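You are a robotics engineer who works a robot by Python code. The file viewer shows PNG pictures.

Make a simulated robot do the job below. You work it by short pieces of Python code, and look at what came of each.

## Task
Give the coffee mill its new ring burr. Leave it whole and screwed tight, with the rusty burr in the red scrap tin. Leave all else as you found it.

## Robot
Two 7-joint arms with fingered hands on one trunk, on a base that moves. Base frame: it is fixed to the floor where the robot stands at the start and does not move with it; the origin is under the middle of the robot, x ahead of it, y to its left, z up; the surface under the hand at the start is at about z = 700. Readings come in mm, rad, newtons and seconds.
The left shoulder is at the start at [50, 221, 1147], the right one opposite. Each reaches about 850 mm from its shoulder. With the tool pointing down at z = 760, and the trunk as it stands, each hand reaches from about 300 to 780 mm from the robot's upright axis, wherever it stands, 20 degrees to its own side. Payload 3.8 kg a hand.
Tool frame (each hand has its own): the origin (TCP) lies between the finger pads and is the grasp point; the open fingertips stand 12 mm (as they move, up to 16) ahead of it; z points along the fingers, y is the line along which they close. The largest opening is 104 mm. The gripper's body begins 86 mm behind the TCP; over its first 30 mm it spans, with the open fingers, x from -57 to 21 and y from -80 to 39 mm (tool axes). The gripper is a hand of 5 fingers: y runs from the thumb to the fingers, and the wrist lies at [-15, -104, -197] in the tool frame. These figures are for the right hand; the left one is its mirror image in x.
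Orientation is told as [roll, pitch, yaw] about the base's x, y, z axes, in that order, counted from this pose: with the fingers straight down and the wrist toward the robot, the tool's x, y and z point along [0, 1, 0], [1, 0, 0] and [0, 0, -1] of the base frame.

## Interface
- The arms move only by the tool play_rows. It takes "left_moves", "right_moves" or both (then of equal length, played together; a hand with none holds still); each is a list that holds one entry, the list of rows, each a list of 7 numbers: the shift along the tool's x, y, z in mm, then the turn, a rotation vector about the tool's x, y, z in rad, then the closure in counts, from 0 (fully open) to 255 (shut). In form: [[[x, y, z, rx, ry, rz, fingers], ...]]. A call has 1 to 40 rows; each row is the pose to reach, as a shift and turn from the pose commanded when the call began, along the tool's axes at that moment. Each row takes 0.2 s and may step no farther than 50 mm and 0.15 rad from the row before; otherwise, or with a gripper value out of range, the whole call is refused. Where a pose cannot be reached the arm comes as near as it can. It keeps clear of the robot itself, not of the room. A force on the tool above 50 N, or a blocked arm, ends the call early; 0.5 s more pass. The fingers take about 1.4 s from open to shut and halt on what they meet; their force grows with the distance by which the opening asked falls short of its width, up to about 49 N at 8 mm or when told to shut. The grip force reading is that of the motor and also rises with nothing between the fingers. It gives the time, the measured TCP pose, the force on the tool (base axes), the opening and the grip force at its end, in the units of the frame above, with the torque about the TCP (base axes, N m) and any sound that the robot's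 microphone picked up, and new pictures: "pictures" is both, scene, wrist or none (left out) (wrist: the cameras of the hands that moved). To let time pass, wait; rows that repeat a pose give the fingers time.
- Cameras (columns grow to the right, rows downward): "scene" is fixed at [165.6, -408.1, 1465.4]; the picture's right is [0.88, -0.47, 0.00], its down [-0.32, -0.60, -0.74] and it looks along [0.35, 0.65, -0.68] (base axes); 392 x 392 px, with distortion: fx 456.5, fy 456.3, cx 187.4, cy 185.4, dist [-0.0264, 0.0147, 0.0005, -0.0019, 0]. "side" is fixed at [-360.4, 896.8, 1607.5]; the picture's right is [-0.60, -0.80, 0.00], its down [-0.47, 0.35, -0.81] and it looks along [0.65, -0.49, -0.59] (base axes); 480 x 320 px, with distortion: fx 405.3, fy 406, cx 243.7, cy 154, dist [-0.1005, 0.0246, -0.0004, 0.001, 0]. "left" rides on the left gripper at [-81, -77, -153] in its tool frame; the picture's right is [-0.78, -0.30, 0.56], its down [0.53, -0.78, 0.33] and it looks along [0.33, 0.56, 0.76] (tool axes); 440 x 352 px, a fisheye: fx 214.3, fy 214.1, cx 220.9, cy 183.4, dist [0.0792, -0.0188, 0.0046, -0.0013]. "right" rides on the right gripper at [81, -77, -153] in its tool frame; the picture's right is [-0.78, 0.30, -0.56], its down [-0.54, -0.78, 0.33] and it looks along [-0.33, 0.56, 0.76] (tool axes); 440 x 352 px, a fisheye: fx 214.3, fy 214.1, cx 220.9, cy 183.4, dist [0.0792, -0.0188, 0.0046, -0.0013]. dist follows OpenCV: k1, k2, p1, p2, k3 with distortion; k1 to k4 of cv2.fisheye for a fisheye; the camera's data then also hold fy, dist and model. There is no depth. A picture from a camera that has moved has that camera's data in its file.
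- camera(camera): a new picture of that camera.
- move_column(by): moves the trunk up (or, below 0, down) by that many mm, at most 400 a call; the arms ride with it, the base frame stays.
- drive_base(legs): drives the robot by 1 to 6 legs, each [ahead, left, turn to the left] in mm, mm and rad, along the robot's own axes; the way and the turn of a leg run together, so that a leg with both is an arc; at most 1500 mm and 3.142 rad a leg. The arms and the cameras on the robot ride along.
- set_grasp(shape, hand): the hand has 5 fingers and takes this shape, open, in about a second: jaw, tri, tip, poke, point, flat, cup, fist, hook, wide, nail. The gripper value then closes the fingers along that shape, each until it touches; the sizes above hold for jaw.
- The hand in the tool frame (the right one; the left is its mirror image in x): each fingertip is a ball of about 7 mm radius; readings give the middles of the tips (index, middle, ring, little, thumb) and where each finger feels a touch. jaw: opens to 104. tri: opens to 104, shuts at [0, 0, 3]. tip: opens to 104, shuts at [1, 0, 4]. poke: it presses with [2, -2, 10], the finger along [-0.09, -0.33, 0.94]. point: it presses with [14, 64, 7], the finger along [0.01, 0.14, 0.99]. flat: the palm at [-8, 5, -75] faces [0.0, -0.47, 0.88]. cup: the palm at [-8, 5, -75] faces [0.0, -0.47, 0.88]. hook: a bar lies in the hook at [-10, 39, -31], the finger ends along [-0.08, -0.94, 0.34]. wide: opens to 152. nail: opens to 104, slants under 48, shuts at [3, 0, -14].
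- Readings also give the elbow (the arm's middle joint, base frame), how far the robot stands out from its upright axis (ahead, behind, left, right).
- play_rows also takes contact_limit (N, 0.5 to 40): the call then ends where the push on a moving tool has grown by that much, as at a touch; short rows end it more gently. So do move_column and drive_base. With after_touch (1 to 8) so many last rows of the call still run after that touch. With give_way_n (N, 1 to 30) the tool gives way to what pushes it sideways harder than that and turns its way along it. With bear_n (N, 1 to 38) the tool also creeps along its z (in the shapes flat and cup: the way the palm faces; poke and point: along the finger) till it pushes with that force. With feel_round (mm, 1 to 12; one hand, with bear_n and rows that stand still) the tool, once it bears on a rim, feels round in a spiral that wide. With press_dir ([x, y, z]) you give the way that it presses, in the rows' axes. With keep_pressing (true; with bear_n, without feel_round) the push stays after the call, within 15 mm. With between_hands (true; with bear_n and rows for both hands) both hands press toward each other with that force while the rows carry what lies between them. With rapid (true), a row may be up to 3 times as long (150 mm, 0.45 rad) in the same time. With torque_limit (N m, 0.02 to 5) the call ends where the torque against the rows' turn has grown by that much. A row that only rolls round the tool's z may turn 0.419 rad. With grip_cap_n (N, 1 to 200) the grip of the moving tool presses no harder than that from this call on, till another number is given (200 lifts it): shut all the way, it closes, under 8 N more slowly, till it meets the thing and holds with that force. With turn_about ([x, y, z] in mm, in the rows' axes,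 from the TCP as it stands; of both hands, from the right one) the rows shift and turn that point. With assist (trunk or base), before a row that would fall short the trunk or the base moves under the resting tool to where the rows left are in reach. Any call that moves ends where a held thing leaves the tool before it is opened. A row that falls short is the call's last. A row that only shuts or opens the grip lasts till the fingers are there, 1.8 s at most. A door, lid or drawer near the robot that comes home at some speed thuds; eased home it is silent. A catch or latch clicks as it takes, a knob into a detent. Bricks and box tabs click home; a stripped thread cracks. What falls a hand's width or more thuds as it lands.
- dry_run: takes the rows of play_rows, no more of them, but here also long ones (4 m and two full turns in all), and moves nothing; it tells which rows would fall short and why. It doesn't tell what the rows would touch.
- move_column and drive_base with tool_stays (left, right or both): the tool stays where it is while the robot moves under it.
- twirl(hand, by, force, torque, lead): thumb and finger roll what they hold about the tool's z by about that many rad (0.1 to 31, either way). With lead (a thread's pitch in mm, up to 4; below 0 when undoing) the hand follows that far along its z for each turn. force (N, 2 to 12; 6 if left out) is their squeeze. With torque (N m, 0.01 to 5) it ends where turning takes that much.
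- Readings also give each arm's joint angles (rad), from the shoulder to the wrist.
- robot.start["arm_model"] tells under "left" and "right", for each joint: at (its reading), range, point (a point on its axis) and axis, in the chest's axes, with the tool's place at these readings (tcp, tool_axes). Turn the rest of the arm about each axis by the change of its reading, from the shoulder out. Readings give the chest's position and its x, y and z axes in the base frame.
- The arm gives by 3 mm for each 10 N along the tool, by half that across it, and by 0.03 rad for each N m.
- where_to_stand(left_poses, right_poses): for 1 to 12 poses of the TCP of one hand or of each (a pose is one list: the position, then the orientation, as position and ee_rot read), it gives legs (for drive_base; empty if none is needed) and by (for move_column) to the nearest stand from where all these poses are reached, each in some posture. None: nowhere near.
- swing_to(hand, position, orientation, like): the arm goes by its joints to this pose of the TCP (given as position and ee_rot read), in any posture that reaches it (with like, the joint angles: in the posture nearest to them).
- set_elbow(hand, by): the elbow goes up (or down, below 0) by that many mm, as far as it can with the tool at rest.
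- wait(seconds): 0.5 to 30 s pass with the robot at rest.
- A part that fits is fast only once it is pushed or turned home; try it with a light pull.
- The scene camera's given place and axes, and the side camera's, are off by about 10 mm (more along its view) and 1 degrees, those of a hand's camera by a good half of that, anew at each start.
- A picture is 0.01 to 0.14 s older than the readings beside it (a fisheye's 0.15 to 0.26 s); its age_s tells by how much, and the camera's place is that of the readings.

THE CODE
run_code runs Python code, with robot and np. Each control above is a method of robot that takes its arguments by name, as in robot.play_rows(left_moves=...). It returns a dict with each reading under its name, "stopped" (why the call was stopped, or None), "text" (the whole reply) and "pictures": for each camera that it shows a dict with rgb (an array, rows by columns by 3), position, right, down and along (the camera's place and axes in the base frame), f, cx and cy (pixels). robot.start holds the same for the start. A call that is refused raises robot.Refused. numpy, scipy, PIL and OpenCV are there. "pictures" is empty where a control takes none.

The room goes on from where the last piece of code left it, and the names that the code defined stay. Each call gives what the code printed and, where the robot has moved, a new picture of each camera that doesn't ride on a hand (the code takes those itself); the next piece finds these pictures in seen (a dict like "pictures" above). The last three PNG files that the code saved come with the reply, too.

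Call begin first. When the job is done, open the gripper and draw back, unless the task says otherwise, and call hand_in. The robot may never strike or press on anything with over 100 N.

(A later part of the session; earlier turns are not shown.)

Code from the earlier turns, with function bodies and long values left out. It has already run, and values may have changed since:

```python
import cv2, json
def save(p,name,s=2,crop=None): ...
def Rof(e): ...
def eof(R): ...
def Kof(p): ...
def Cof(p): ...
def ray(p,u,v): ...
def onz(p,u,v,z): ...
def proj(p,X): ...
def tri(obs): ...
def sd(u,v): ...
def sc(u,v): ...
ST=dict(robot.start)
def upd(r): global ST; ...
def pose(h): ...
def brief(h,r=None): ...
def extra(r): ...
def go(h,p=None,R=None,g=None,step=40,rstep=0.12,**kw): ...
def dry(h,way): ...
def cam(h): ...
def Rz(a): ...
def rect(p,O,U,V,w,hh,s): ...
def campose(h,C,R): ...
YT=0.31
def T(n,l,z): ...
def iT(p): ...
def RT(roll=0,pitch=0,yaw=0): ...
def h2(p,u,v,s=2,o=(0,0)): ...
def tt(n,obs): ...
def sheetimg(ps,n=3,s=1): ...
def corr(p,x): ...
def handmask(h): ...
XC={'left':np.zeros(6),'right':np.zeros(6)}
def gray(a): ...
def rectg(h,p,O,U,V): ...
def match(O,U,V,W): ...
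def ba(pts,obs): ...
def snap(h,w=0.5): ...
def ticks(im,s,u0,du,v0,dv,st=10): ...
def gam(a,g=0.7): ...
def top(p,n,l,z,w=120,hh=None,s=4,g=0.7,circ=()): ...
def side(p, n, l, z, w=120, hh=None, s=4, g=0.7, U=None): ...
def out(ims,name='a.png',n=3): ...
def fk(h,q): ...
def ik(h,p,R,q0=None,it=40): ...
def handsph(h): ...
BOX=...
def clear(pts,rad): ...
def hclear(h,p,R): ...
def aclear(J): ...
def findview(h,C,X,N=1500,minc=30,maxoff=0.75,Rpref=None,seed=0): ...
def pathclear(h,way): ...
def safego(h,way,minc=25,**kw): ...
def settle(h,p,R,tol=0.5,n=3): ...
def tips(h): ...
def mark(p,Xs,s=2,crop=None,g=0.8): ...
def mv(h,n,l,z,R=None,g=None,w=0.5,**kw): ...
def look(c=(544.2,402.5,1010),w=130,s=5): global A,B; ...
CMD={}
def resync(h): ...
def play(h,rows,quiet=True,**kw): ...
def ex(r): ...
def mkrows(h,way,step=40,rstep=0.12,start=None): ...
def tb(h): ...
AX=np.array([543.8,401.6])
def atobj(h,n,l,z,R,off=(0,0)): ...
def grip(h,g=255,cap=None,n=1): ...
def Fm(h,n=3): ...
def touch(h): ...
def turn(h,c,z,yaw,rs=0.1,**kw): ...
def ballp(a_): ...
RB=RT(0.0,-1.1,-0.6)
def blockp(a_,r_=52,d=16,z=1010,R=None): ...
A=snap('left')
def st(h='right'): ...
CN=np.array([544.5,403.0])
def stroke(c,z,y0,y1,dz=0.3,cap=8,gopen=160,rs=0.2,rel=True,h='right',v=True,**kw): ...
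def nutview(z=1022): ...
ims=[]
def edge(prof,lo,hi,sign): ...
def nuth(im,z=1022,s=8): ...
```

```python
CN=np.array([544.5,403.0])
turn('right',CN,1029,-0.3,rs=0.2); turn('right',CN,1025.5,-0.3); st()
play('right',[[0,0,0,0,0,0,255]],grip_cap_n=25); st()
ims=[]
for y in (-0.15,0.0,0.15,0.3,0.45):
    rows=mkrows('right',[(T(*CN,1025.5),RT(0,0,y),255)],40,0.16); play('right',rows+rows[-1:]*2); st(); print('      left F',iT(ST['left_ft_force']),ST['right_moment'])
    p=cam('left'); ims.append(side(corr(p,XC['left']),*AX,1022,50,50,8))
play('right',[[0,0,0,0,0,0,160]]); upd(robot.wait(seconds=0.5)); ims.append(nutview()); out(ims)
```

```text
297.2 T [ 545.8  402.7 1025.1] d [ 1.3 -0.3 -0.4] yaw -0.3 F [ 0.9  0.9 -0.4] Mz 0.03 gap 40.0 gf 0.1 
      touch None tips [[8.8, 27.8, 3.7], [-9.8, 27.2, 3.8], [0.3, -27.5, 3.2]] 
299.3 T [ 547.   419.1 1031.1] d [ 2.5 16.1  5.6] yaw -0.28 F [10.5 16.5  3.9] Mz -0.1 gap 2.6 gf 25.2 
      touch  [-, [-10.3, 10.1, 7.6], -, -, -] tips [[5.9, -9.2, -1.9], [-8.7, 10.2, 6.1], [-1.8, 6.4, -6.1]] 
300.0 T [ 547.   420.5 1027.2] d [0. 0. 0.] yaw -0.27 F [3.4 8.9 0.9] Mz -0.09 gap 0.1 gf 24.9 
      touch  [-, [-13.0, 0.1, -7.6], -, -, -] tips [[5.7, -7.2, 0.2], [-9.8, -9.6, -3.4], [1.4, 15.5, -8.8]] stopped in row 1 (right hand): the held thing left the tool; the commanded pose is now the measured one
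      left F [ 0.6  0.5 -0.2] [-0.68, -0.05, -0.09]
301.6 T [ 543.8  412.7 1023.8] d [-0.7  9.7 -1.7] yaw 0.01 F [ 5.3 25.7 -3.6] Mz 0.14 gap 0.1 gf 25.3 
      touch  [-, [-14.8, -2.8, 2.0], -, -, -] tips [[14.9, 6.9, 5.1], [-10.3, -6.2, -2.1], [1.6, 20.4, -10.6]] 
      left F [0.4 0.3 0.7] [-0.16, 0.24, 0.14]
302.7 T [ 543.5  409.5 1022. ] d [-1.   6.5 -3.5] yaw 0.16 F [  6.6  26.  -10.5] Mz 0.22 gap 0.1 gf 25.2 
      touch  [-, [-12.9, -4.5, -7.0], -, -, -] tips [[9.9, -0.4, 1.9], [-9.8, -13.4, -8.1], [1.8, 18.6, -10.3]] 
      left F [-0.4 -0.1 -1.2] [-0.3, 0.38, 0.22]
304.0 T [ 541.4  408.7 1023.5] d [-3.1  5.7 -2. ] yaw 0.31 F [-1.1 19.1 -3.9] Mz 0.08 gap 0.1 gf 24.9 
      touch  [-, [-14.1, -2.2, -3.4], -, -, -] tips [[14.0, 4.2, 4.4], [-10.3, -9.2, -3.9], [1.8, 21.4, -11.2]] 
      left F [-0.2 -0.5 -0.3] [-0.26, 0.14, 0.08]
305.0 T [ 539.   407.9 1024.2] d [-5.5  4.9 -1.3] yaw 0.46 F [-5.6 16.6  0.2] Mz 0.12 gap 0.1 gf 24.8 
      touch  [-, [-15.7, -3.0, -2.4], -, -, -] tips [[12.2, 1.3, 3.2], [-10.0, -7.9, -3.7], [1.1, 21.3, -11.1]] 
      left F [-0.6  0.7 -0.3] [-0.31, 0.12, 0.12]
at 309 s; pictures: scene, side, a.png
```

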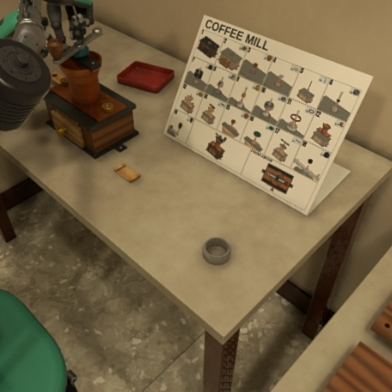

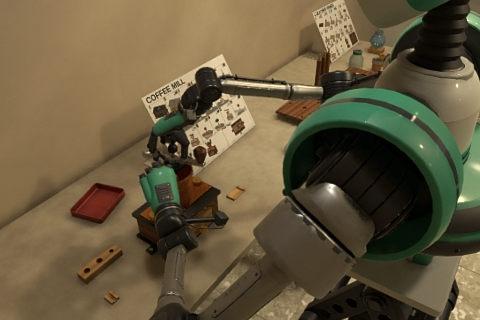

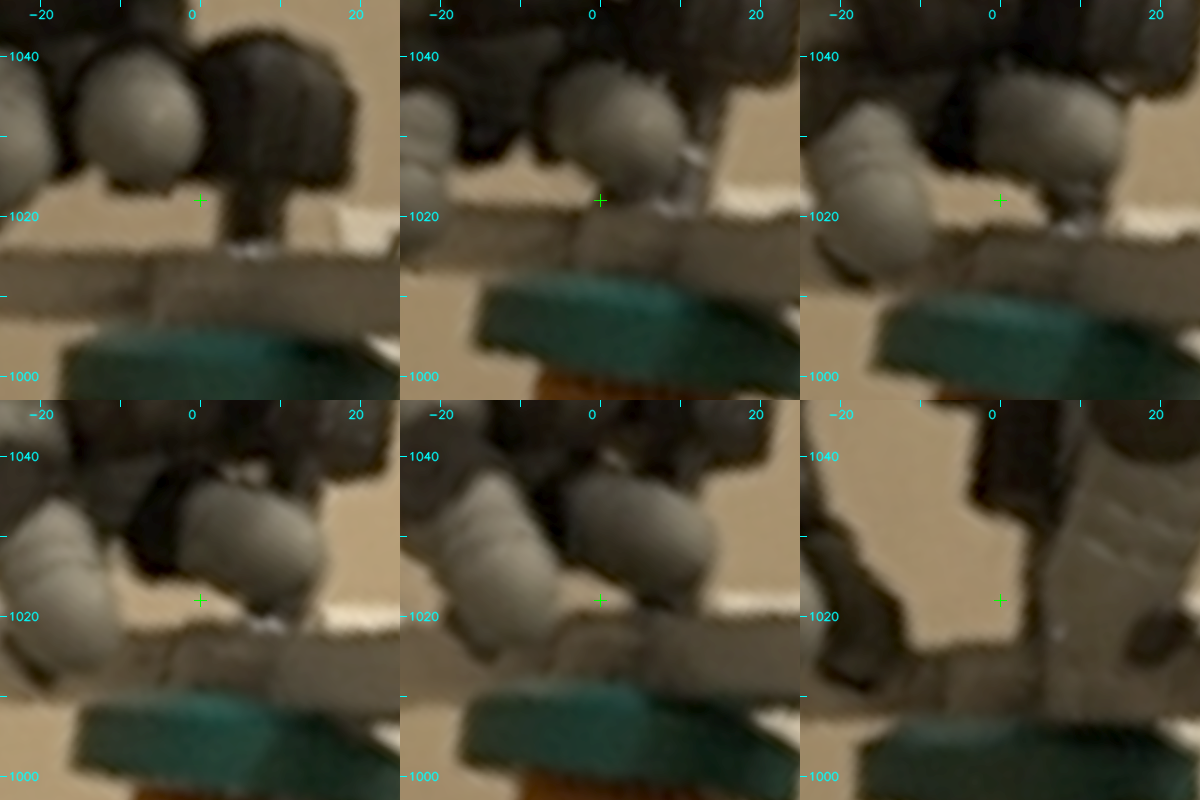

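```python
st(); tb('left')
A=snap('left');B=snap('right',0)
out([side(A,*AX,1000,160,160,4),side(B,*AX,1020,160,160,4)],n=2); save(A,'l.png',2.5)
```

```text
309.0 T [ 534.2  410.1 1022.1] d [-10.3   7.1  -3.4] yaw 0.47 F [-0.9  3.2  1.9] Mz 0.03 gap 39.3 gf 0.0 
      touch  [-, [-11.9, 25.1, 11.6], -, -, [-6.1, -30.5, 6.7]] tips [[8.1, 25.8, 3.2], [-8.3, 26.9, 2.9], [0.8, -27.2, 3.1]] 
left T [ 521.4  461.3 1009.7] d [-2.   2.9 -0.7] e [-0.009, -1.102, -0.59] F [ 0.   0.  -0.4] M [-0.01, -0.02, 0.02] gap 0.0 gf 0.0 stop None
at 310 s; pictures: scene, side, a.png, l.png
```

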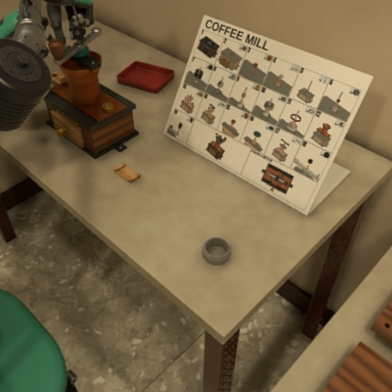

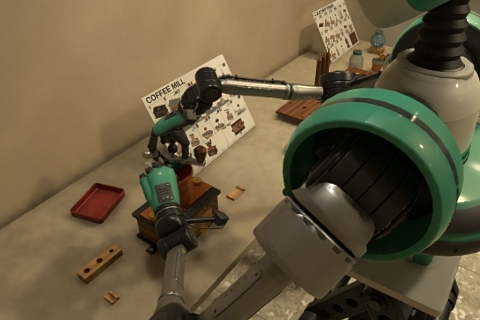

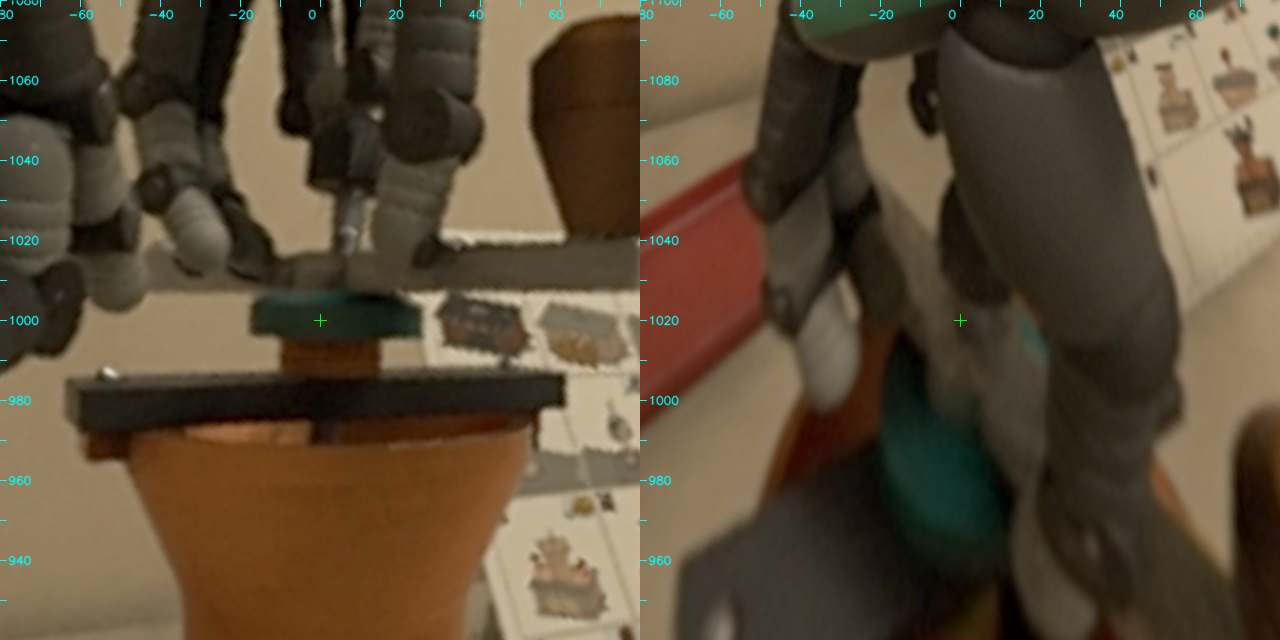

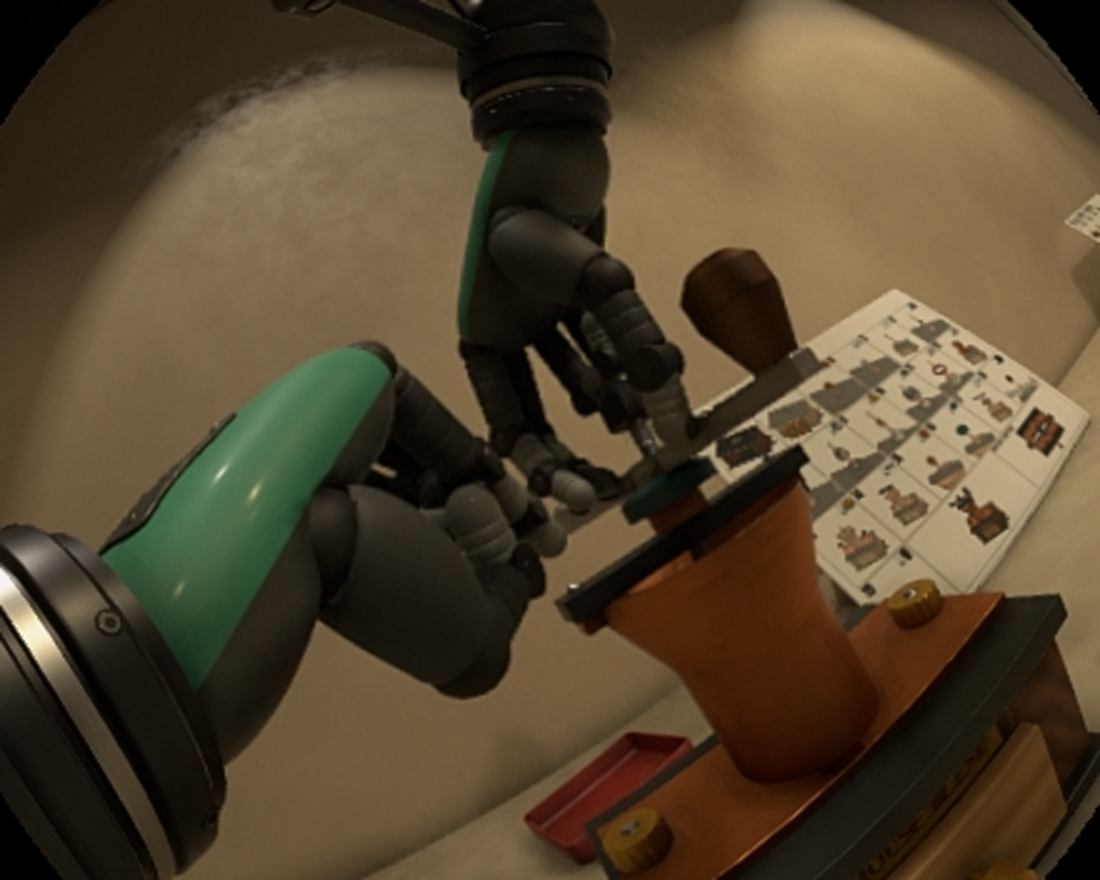

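```python
resync('right'); p=iT(CMD['right'][0])
mv('right',p[0],p[1],1040,None,160,contact_limit=5)
A=snap('left',0); i1=side(A,*AX,1000,160,160,4)
mv('right',p[0],p[1],1100,None,160,contact_limit=5)
mv('right',560,380,1100,RT(0,0,0.0),160)
A=snap('left');B=snap('right',0)
out([i1,side(A,*AX,1000,160,160,4),top(B,*AX,1015,200,200,3.2),side(B,*AX,1000,160,160,4)],n=2)
```

```text
right T [ 537.5  406.6 1030.5] d [ 0.  -0.3 -0.1] e [0.006, 0.008, 0.453] F [0.6 0.4 0. ] M [0.01, -0.01, -0.02] gap 40.1 gf 0.0 stop stopped in row 1 (right hand): the force on the tool changed by as much as was asked; the commanded pose now lies on the row's line, as far along as the tool got
   > stopped in row 1 (right hand): the force on the tool changed by as much as was asked; the commanded pose now lies on the row's line, as far along as the tool got
right T [ 535.4  410.6 1098.9] d [ 1.4  0.4 -1.1] e [0.006, 0.008, 0.453] F [-0.   0.5  0.3] M [0.0, 0.0, 0.02] gap 40.1 gf 0.1 stop None
right T [ 560.   380.1 1099.5] d [ 0.   0.1 -0.5] e [-0.001, -0.001, 0.005] F [ 0.6 -0.6  0.8] M [0.01, 0.02, 0.0] gap 40.1 gf 0.1 stop None
at 317 s; pictures: scene, side, a.png
```

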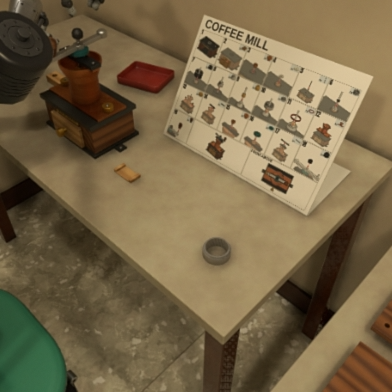

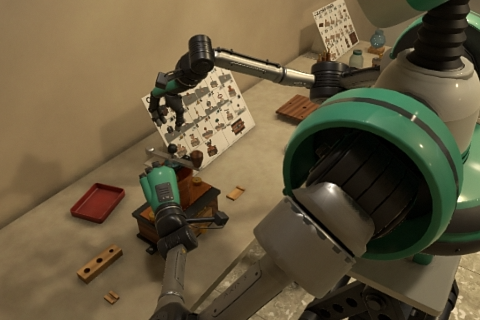

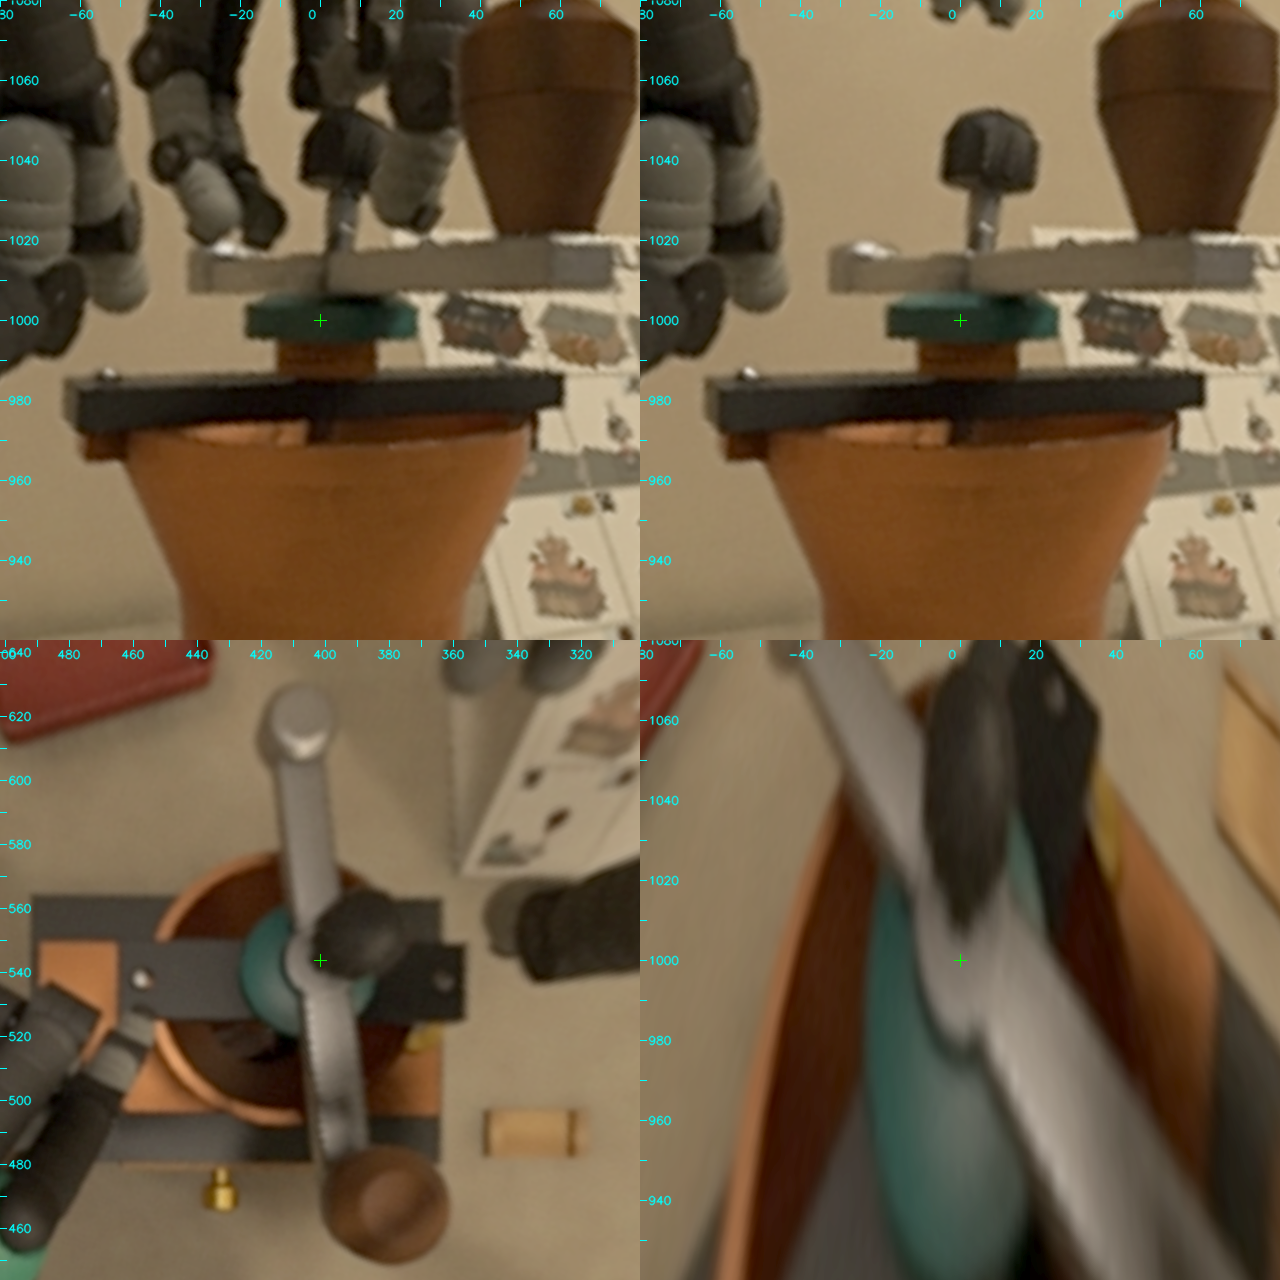

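```python
SHAPE={'left':'poke','right':'tri'}
_hs=handsph
def handsph(h):
    if SHAPE[h]=='poke':
        S=np.array([[1,6,5,9],[0,25,-25,12],[0,30,-50,14],[-25,25,-35,16],[-45,20,-45,14],[10,-10,-38,12],[5,-40,-45,16],[0,-35,-70,22],[-5,20,-75,22],[-35,20,-75,22],[-17,0,-100,42],[-17,-40,-130,45],[-15,-104,-197,55],[81,-77,-153,25],[40,-100,-185,25]],float)
        if h=='left': S[:,0]*=-1
        return S
    return _hs(h)
BOX['crank']=([448,378,985],[632,420,1065]); BOX['bridge']=([530,340,965],[558,464,988])
v=findview('left',T(460,470,1035),T(544,398,1025),N=8000,minc=20,maxoff=0.85,Rpref=RT(0,-1.0,-0.3))
```

```text
[ 646.6  486.  1006.4] [-0.05, -0.95, -0.32] (np.float64(24.999999999999943), 'crank') (np.float64(86.37227828305137), 'hop') [0.61, 0.56, -0.98, 1.37, -1.41, -0.35, 2.27]
[ 647.4  471.7 1006.9] [-0.03, -0.95, -0.41] (np.float64(24.999999999999943), 'crank') (np.float64(84.6395739745966), 'hop') [0.67, 0.56, -1.05, 1.33, -1.57, -0.32, 2.47]
[645.7 480.3 998.8] [-0.15, -0.93, -0.26] (np.float64(25.0), 'crank') (np.float64(84.51871024715456), 'hop') [0.63, 0.55, -1.01, 1.34, -1.45, -0.34, 2.4]
at 317 s; pictures: none, as the robot has not moved
```

```python
resync('left')
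go('left',T(510,510,1040),RB,0); tb('left')
VC=(T(638,497,1010),RT(-0.05,-0.95,-0.32))
safego('left',[(T(560,530,1040),VC[1],0),(*VC,0)],minc=20); tb('left')
A=snap('left'); print(iT(A['position'])); out([side(A,*AX,1015,100,100,10,g=0.55)],n=1); save(gam(A['rgb']),'l.png',2)
```

```text
left T [ 510.2  509.7 1040. ] d [ 0.2 -0.3  0. ] e [-0.009, -1.099, -0.589] F [ 0.5  0.4 -0.2] M [-0.01, -0.03, 0.04] gap 0.0 gf 0.1 stop None
clear hand 36 crank arm 100 hop ikerr 0.001
left T [ 638.1  495.5 1011.1] d [ 0.1 -1.5  1.1] e [-0.057, -0.958, -0.319] F [-0.2  0.6 -0.1] M [-0.03, 0.03, 0.01] gap 0.0 gf 0.0 stop None
[ 449.5  477.2 1033.5]
at 320 s; pictures: scene, side, a.png, l.png
```

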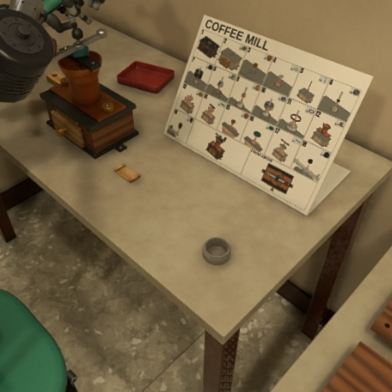

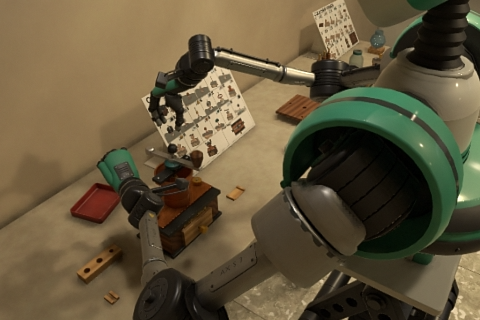

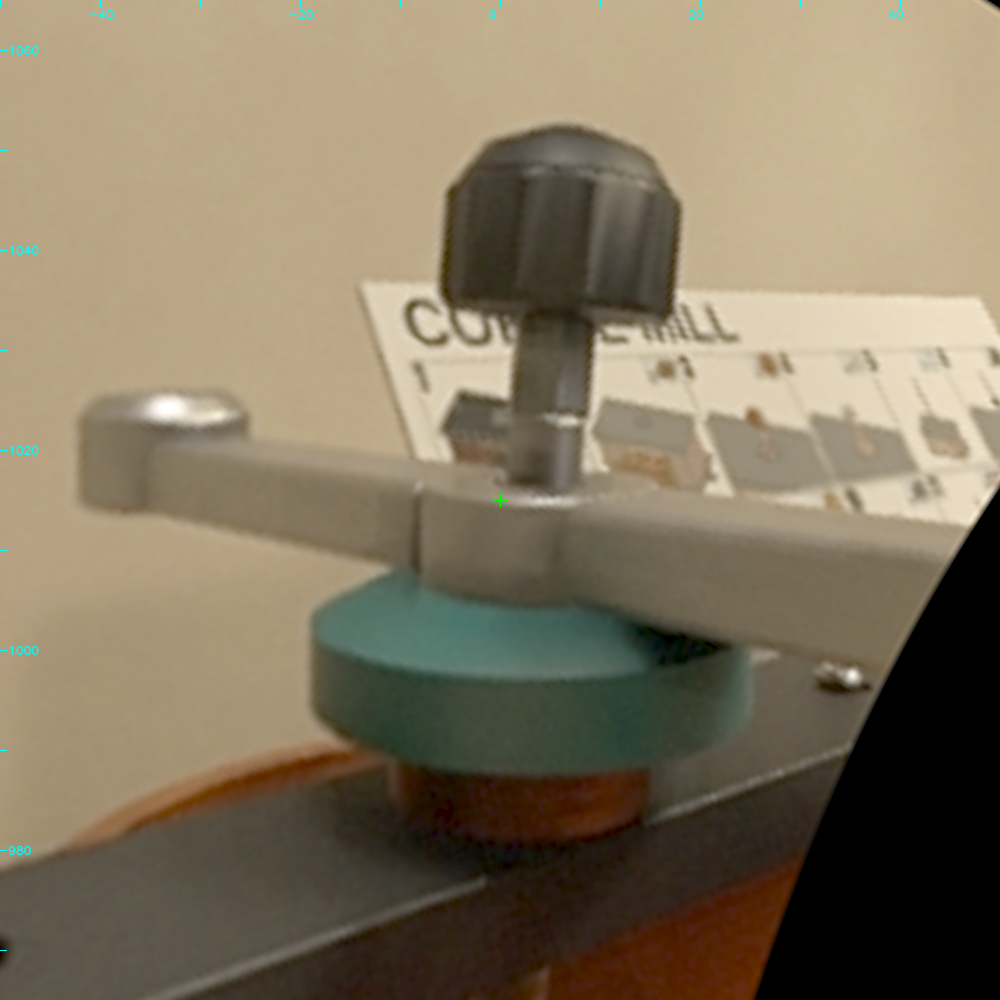

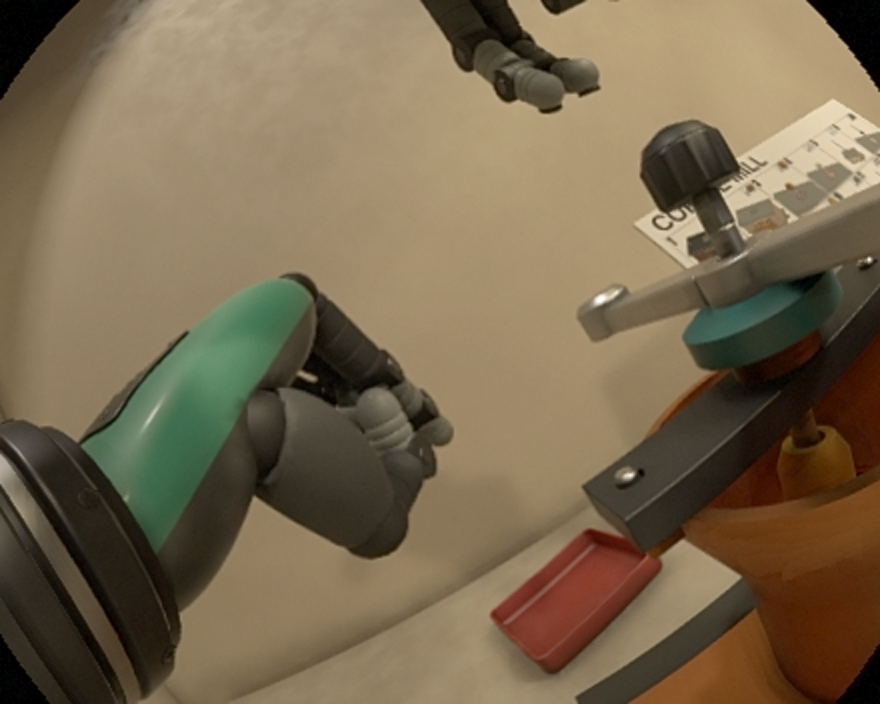

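```python
resync('right')
NP=np.array([544.8,395.2])
turn('right',NP,1100,1.5); play('right',[[0,0,0,0,0,0,165]],grip_cap_n=4)
mv('right',*NP,1075,RT(0,0,1.5),165)
mv('right',*NP,1044,RT(0,0,1.5),165,contact_limit=3); st()
look((*AX,1025),100,6)
```

```text
right T [ 543.2  396.7 1075.6] d [-1.6  1.5  0.6] e [0.002, 0.0, 1.496] F [ 0.3  0.  -0.3] M [0.03, 0.01, 0.0] gap 39.2 gf 0.0 stop None
right T [ 544.9  394.8 1043.7] d [ 0.1 -0.4 -0.3] e [0.002, 0.0, 1.496] F [-0.1 -0.1  0. ] M [-0.02, 0.0, 0.0] gap 39.2 gf 0.0 stop None
327.8 T [ 544.9  394.8 1043.7] d [ 0.1 -0.4 -0.3] yaw 1.5 F [-0.1 -0.1  0. ] Mz 0.0 gap 39.2 gf 0.0 
      touch None tips [[9.0, 24.7, 3.2], [-7.7, 26.4, 3.1], [-0.3, -26.4, 2.3]]
at 328 s; pictures: scene, side, a.png
```

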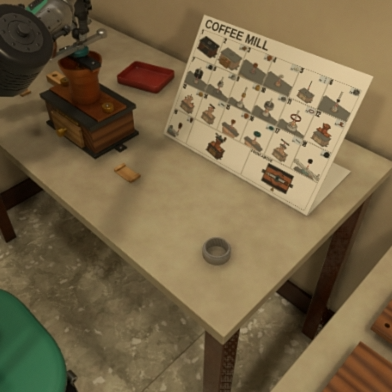

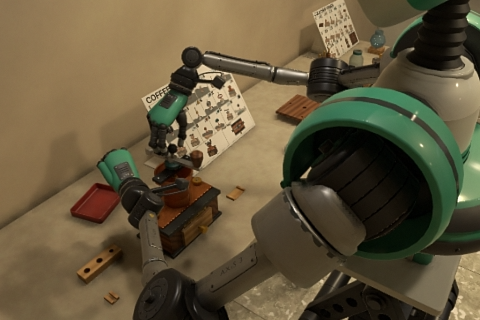

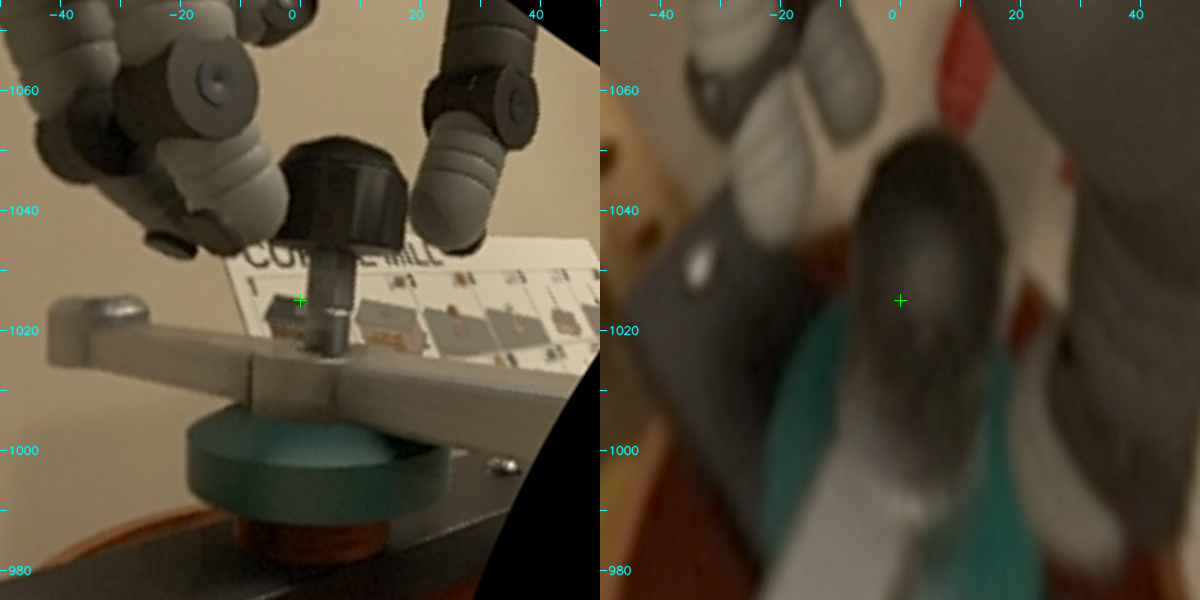

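```python
play('right',[[0,0,0,0,0,0,255]],grip_cap_n=4); st()
for i in range(2): upd(robot.wait(seconds=0.7)); st()
look((*AX,1025),100,6); st()
```

```text
329.8 T [ 544.8  395.4 1044. ] d [-0.   0.2  0. ] yaw 1.5 F [ 0.1  0.5 -0.3] Mz 0.01 gap 20.5 gf 3.7 
      touch  [[5.9, 7.8, 5.1], -, -, -, [-1.0, -15.3, 2.0]] tips [[8.9, 11.8, 5.2], [-7.9, 17.5, 4.5], [-0.2, -22.5, 2.9]] 
330.5 T [ 544.9  394.7 1043.7] d [ 0.1 -0.5 -0.3] yaw 1.5 F [-0.4 -0.8  0.6] Mz 0.01 gap 19.2 gf 2.6 
      touch  [[4.9, 8.8, 3.9], [-7.2, 9.9, 3.9], -, -, [-1.1, -14.0, 1.9]] tips [[9.4, 11.7, 3.8], [-8.4, 15.1, 4.2], [-0.2, -19.5, 2.8]] 
331.2 T [ 544.9  394.7 1043.6] d [ 0.1 -0.5 -0.4] yaw 1.5 F [-0.2 -0.2 -0.6] Mz -0.02 gap 19.3 gf 2.8 
      touch  [[5.1, 9.0, 4.3], [-6.6, 10.2, 3.9], -, -, [-1.2, -14.7, 1.1]] tips [[9.0, 12.0, 2.8], [-8.2, 15.3, 2.9], [-0.2, -19.5, 2.8]] 
331.7 T [ 544.9  394.8 1043.6] d [ 0.1 -0.4 -0.4] yaw 1.5 F [-0.9 -0.1  0. ] Mz -0.01 gap 19.3 gf 3.4 
      touch  [[4.7, 8.3, 4.3], [-7.8, 9.5, 4.3], -, -, [-1.5, -14.5, 2.3]] tips [[9.0, 12.0, 2.8], [-8.2, 15.3, 2.9], [-0.2, -19.5, 2.8]]
at 332 s; pictures: scene, side, a.png
```

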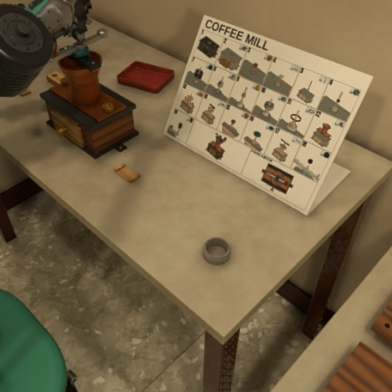

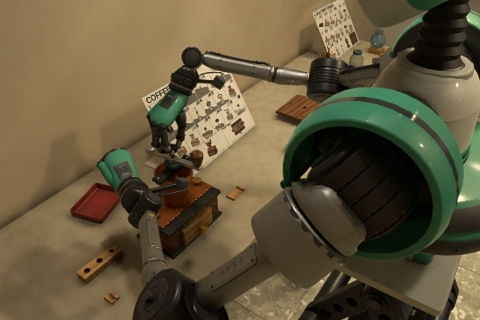

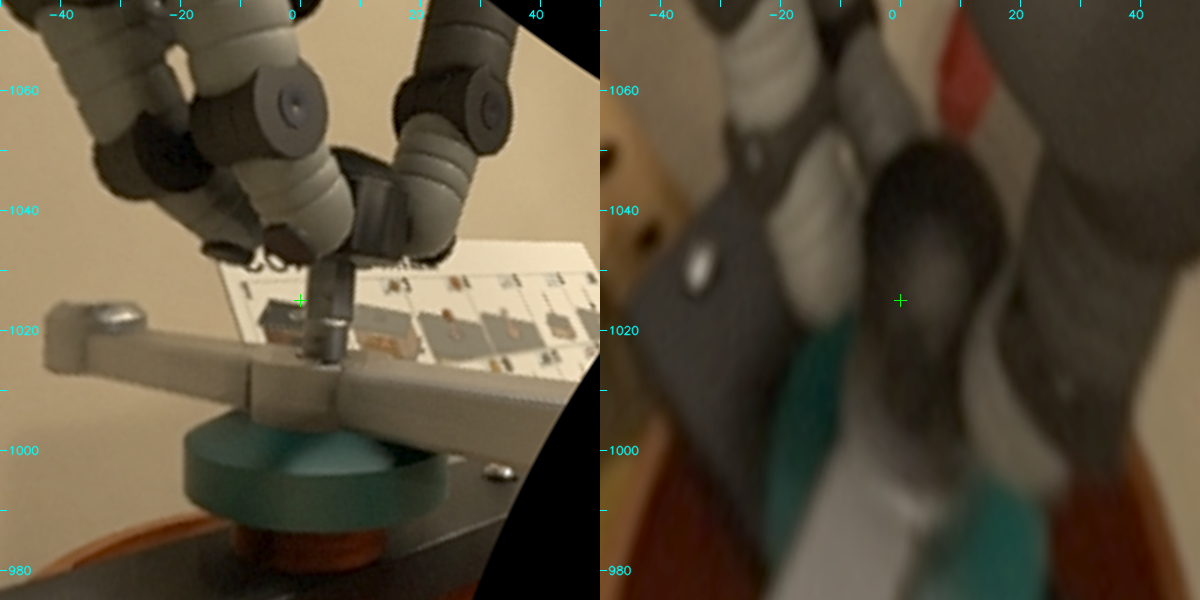

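```python
def stepto(h,targets,fmax=3.0,R=None,v=True):
    for tg in targets:
        rows=mkrows(h,[(T(*tg),R,None)],3,0.1); r=play(h,rows+rows[-1:]*3); F=iT(r[h+'_ft_force'])
        if v: print(np.array(tg),'meas',iT(pose(h)[0]),'F',F,'gap',r[h+'_finger_gap'],touch(h),r.get('stopped') or '')
        if np.linalg.norm(F)>fmax or r.get('stopped'): print('HALT'); return False
    return True
stepto('right',[(544.8,395.2,1047)]+[(544.8-2.2*t,395.2+9*t,1047) for t in (.25,.5,.75,1)],3.5)
look((*AX,1025),100,6)
```

```text
[ 544.8  395.2 1047. ] meas [ 543.2  395.  1048.3] F [ 0.5 -0.4  0.8] gap 18.7  [[4.2, 8.1, 3.7], [-7.0, 11.0, 4.6], -, -, [-0.8, -13.5, 3.4]] 
[ 544.2  397.4 1047. ] meas [ 543.8  397.6 1046.9] F [ 0.5 -0.9  0.9] gap 17.5  [[5.1, 7.9, 4.2], [-7.2, 9.4, 3.7], -, -, [-0.2, -12.6, 2.8]] 
[ 543.7  399.7 1047. ] meas [ 543.6  400.6 1046. ] F [-0.1 -0.8  0.9] gap 16.1  [[5.0, 8.1, 3.5], [-5.6, 10.8, 8.1], -, -, [0.1, -13.0, 1.7]] 
[ 543.1  401.9 1047. ] meas [ 542.4  402.2 1047. ] F [ 0.2 -0.4  0.6] gap 15.7  [-, [-4.3, 11.5, 9.7], -, -, [-1.2, -13.1, 2.0]] 
[ 542.6  404.2 1047. ] meas [ 543.4  404.6 1047.6] F [ 0.4 -1.2  0.8] gap 15.6  [-, [-4.9, 9.4, 8.8], -, -, [-0.3, -13.5, 2.5]]
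at 337 s; pictures: scene, side, a.png
```

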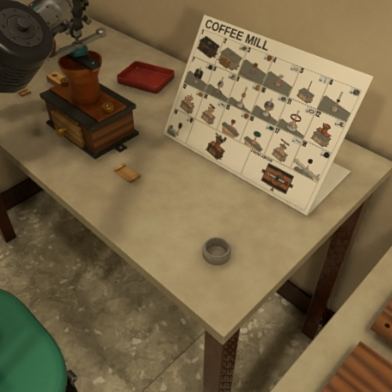

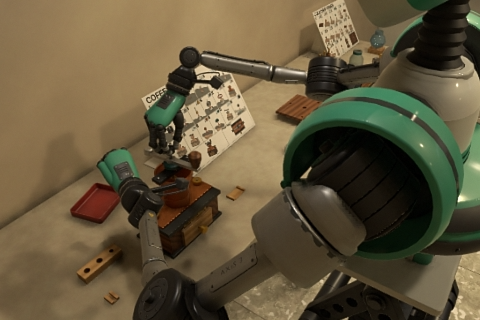

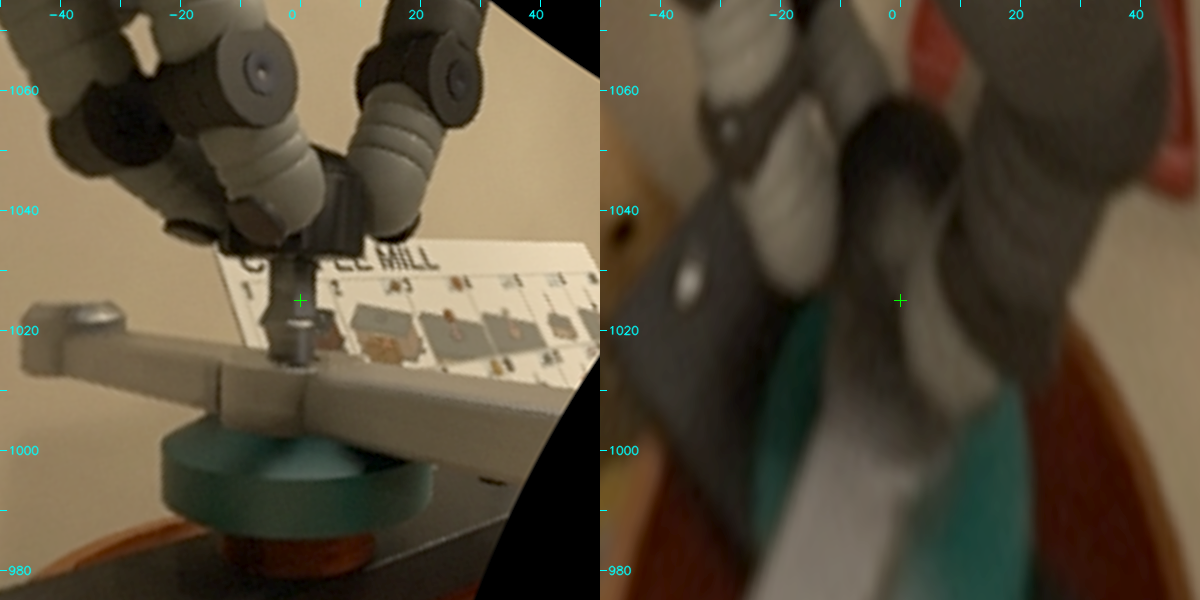

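```python
play('right',[[0,0,0,0,0,0,165]]); upd(robot.wait(seconds=0.5))
look((*AX,1000),120,5); print(iT(A['position']),iT(B['position'])); tb('left')
```

```text
[ 449.7  478.4 1032.9] [ 451.9  336.7 1195.2]
left T [ 639.2  496.1 1010.5] d [ 1.2 -0.9  0.5] e [-0.048, -0.949, -0.323] F [-0.   0.9  0.2] M [0.01, 0.01, 0.01] gap 0.0 gf 0.1 stop None
at 340 s; pictures: scene, side, a.png
```

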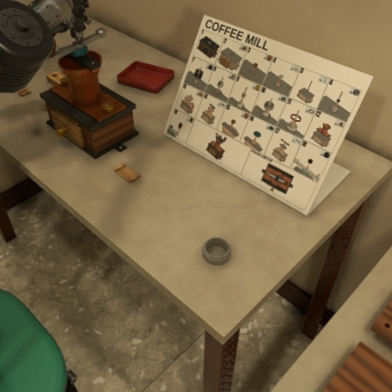

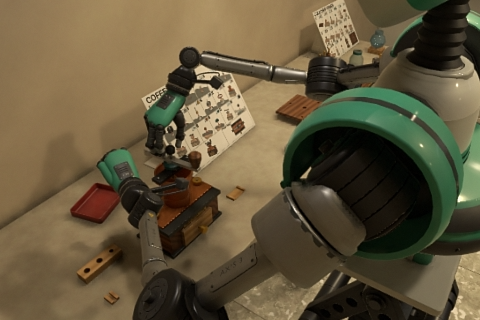

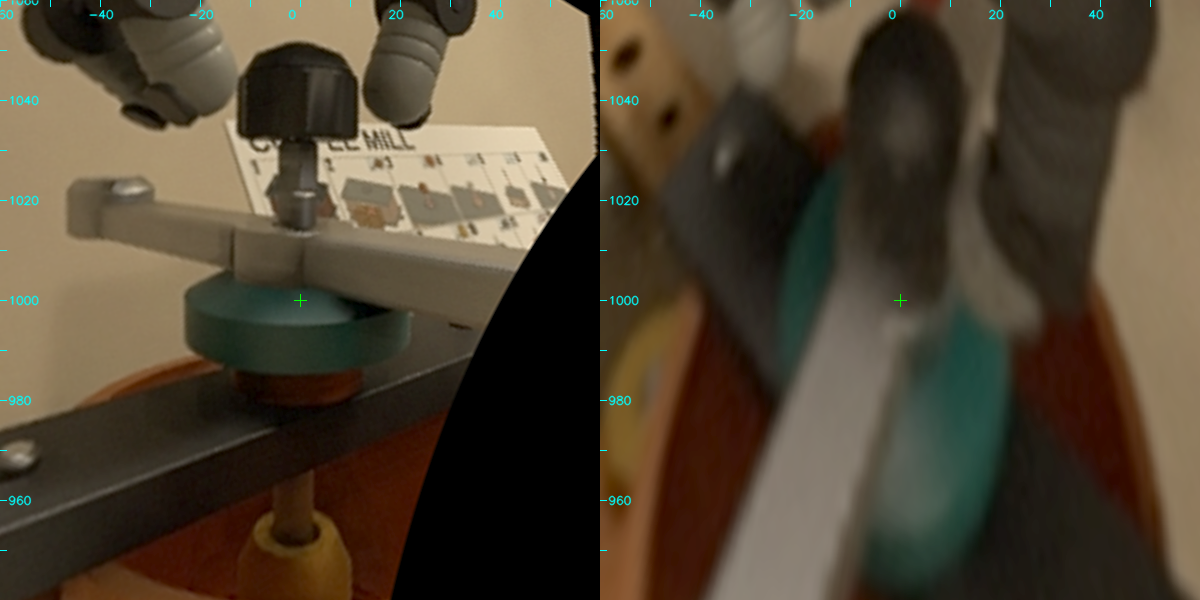

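```python
CT0=np.array([543.0,403.2])
turn('right',CT0,1042.5,1.5); play('right',[[0,0,0,0,0,0,255]],grip_cap_n=3.5); st()
def circle(h,c,z,r0,r1,turns,n=12,R=None,a0=0):
    N=int(turns*n); return [(T(c[0]+(r0+(r1-r0)*i/N)*np.cos(a0+2*np.pi*i/n),c[1]+(r0+(r1-r0)*i/N)*np.sin(a0+2*np.pi*i/n),z),R,None) for i in range(N+1)]
ims=[]
for r0,r1 in [(3,3),(4.5,4),(4,3),(3,1.5)]:
    play('right',mkrows('right',circle('right',CT0,1042,r0,r1,1,a0=np.pi/2))); st(); ims.append(side(snap('left',0),*AX,1005,120,120,3.5))
    if np.linalg.norm(ST['right_ft_force'])>4 or ST['right_finger_gap']<12 or ST.get('stopped'): break
play('right',[[0,0,0,0,0,0,165]]); ims.append(side(snap('left'),*AX,1005,120,120,3.5)); out(ims)
```

```text
341.7 T [ 543.1  403.6 1042.6] d [0.1 0.4 0.1] yaw 1.5 F [-0.7 -0.3 -0.1] Mz -0.03 gap 22.3 gf 0.1 
      touch None tips [[8.2, 12.4, 3.8], [-8.8, 17.7, 4.3], [0.4, -22.1, 2.9]] 
344.7 T [ 543.4  406.6 1042.2] d [0.4 0.4 0.2] yaw 1.49 F [-1.  -1.7  0.6] Mz 0.0 gap 12.3 gf 2.9 
      touch  [-, [-7.8, 9.8, 3.0], -, -, [-0.5, -14.3, 3.2]] tips [[7.4, 6.2, 3.0], [-9.4, 12.1, 2.7], [0.6, -16.0, 2.2]] 
347.7 T [ 543.2  407.8 1042.2] d [0.2 0.6 0.2] yaw 1.49 F [-2.9 -1.6  0.4] Mz -0.04 gap 10.4 gf 3.1 
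      touch  [-, [-8.7, 8.2, 3.0], -, -, [-0.2, -12.6, 3.0]] tips [[8.3, 5.3, 2.6], [-8.9, 11.0, 3.1], [0.5, -14.9, 3.7]]
at 350 s; pictures: scene, side, a.png
```

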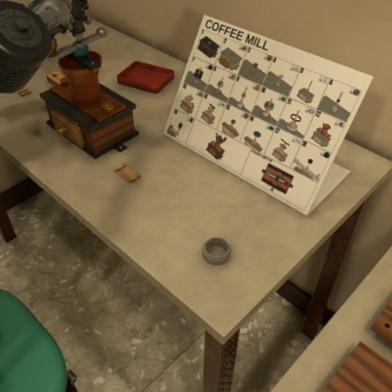

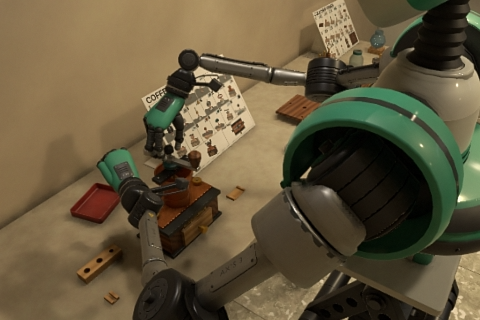

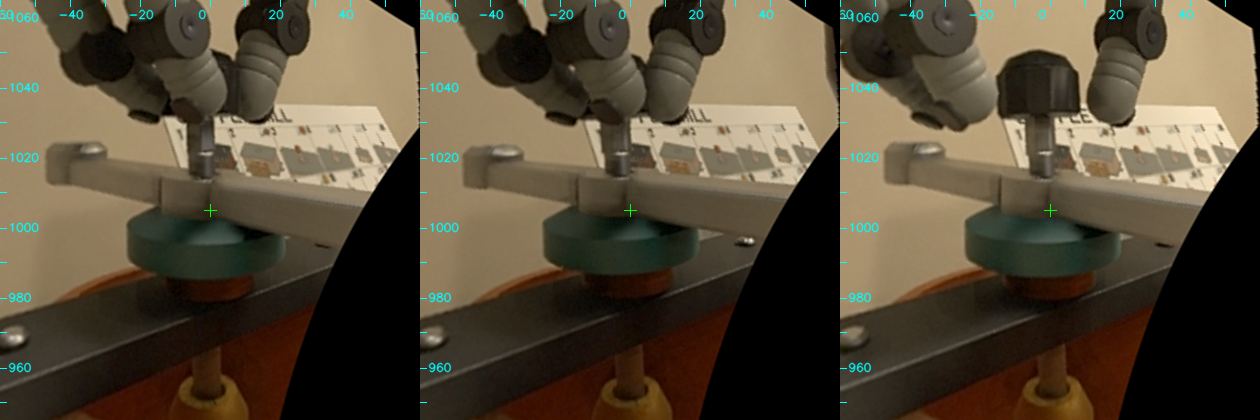

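```python
turn('right',CT0,1110,1.5); play('right',mkrows('right',[(T(520,230,1120),RT(0,0,0.3),165)])); tb('right')
BOX['nut']=([528,386,1000],[560,418,1056])
v1=findview('left',T(505,440,1110),T(544,402,920),N=6000,minc=25,maxoff=0.8,Rpref=RT(0,-0.3,0))
v2=findview('left',T(585,440,1110),T(544,402,920),N=6000,minc=25,maxoff=0.8,Rpref=RT(0,0,-0.3))
```

```text
right T [ 521.2  230.1 1118.6] d [ 1.2  0.1 -1.4] e [0.008, -0.003, 0.291] F [-0.7 -0.7  0.5] M [-0.03, 0.02, 0.0] gap 37.0 gf 0.1 stop None
at 353 s; pictures: scene, side
```

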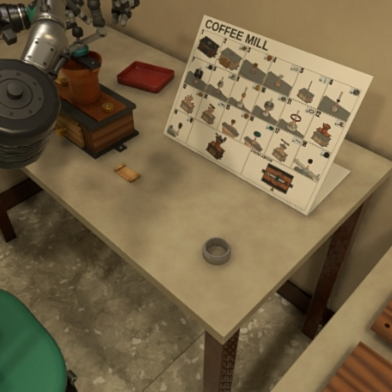

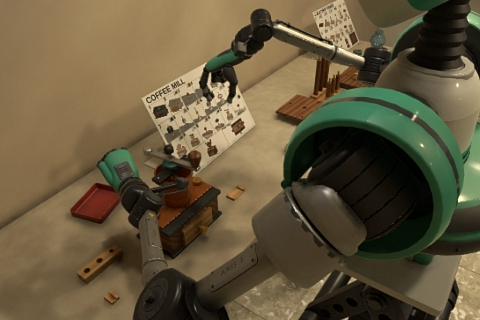

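```python
v1=findview('left',T(490,450,1130),T(544,402,920),N=5000,minc=20,maxoff=0.9,Rpref=RT(0,-0.2,0.2))
print();v2=findview('left',T(595,455,1130),T(544,402,920),N=5000,minc=20,maxoff=0.9,Rpref=RT(0,0,0.0))
print();v3=findview('left',T(600,520,1050),T(544,402,990),N=5000,minc=20,maxoff=0.9,Rpref=RT(0,0,-1.0))
```

```text
[575.5 544.1 989.5] [0.0, -0.14, 0.14] (np.float64(46.58910531638176), 'crank') (np.float64(104.88937982626697), 'crank') [1.05, 0.71, -1.34, 1.67, 0.42, -1.16, 1.26]
[586.8 531.8 989.2] [-0.11, -0.22, 0.18] (np.float64(46.58910531638176), 'crank') (np.float64(98.39380147467341), 'crank') [0.98, 0.71, -1.29, 1.67, 0.31, -1.07, 1.37]
[584.1 523.5 982.9] [-0.12, -0.16, 0.12] (np.float64(46.58910531638176), 'crank') (np.float64(101.61723498227283), 'crank') [1.06, 0.72, -1.37, 1.64, 0.43, -1.0, 1.33]

[650.1 512.9 958.2] [-0.13, 0.15, -0.04] (np.float64(48.824115301167055), 'crank') (np.float64(114.4564995142367), 'crank') [1.44, 0.35, -1.88, 0.88, 1.5, -0.72, 0.66]
[641.1 529.5 962. ] [-0.07, 0.14, 0.1] (np.float64(48.824115301167), 'crank') (np.float64(113.57176617173755), 'crank') [1.35, 0.42, -1.66, 1.0, 1.14, -0.9, 0.9]
[661.3 503.6 959.3] [-0.16, 0.1, -0.11] (np.float64(48.824115301167), 'crank') (np.float64(113.71630513471192), 'crank') [1.47, 0.31, -1.99, 0.82, 1.68, -0.61, 0.54]
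at 353 s; pictures: none, as the robot has not moved
```

```python
resync('left')
safego('left',[(T(610,560,1020),RT(0,-0.6,0),0),(*v1[0],0)],minc=20); A1=snap('left')
safego('left',[(*v2[0],0)],minc=20); A2=snap('left')
out([top(A1,*AX,915,110,110,6,g=0.4),top(A2,*AX,915,110,110,6,g=0.4),side(A1,*AX,980,165,165,4,g=0.5),side(A2,*AX,980,165,165,4,g=0.5)],n=2)
print(iT(A1['position']),iT(A2['position']))
```

```text
clear hand 34 crank arm 105 crank ikerr 0.001
clear hand 48 crank arm 108 crank ikerr 0.001
[ 486.8  445.9 1125.7] [ 589.3  450.6 1129.2]
at 358 s; pictures: scene, side, a.png
```

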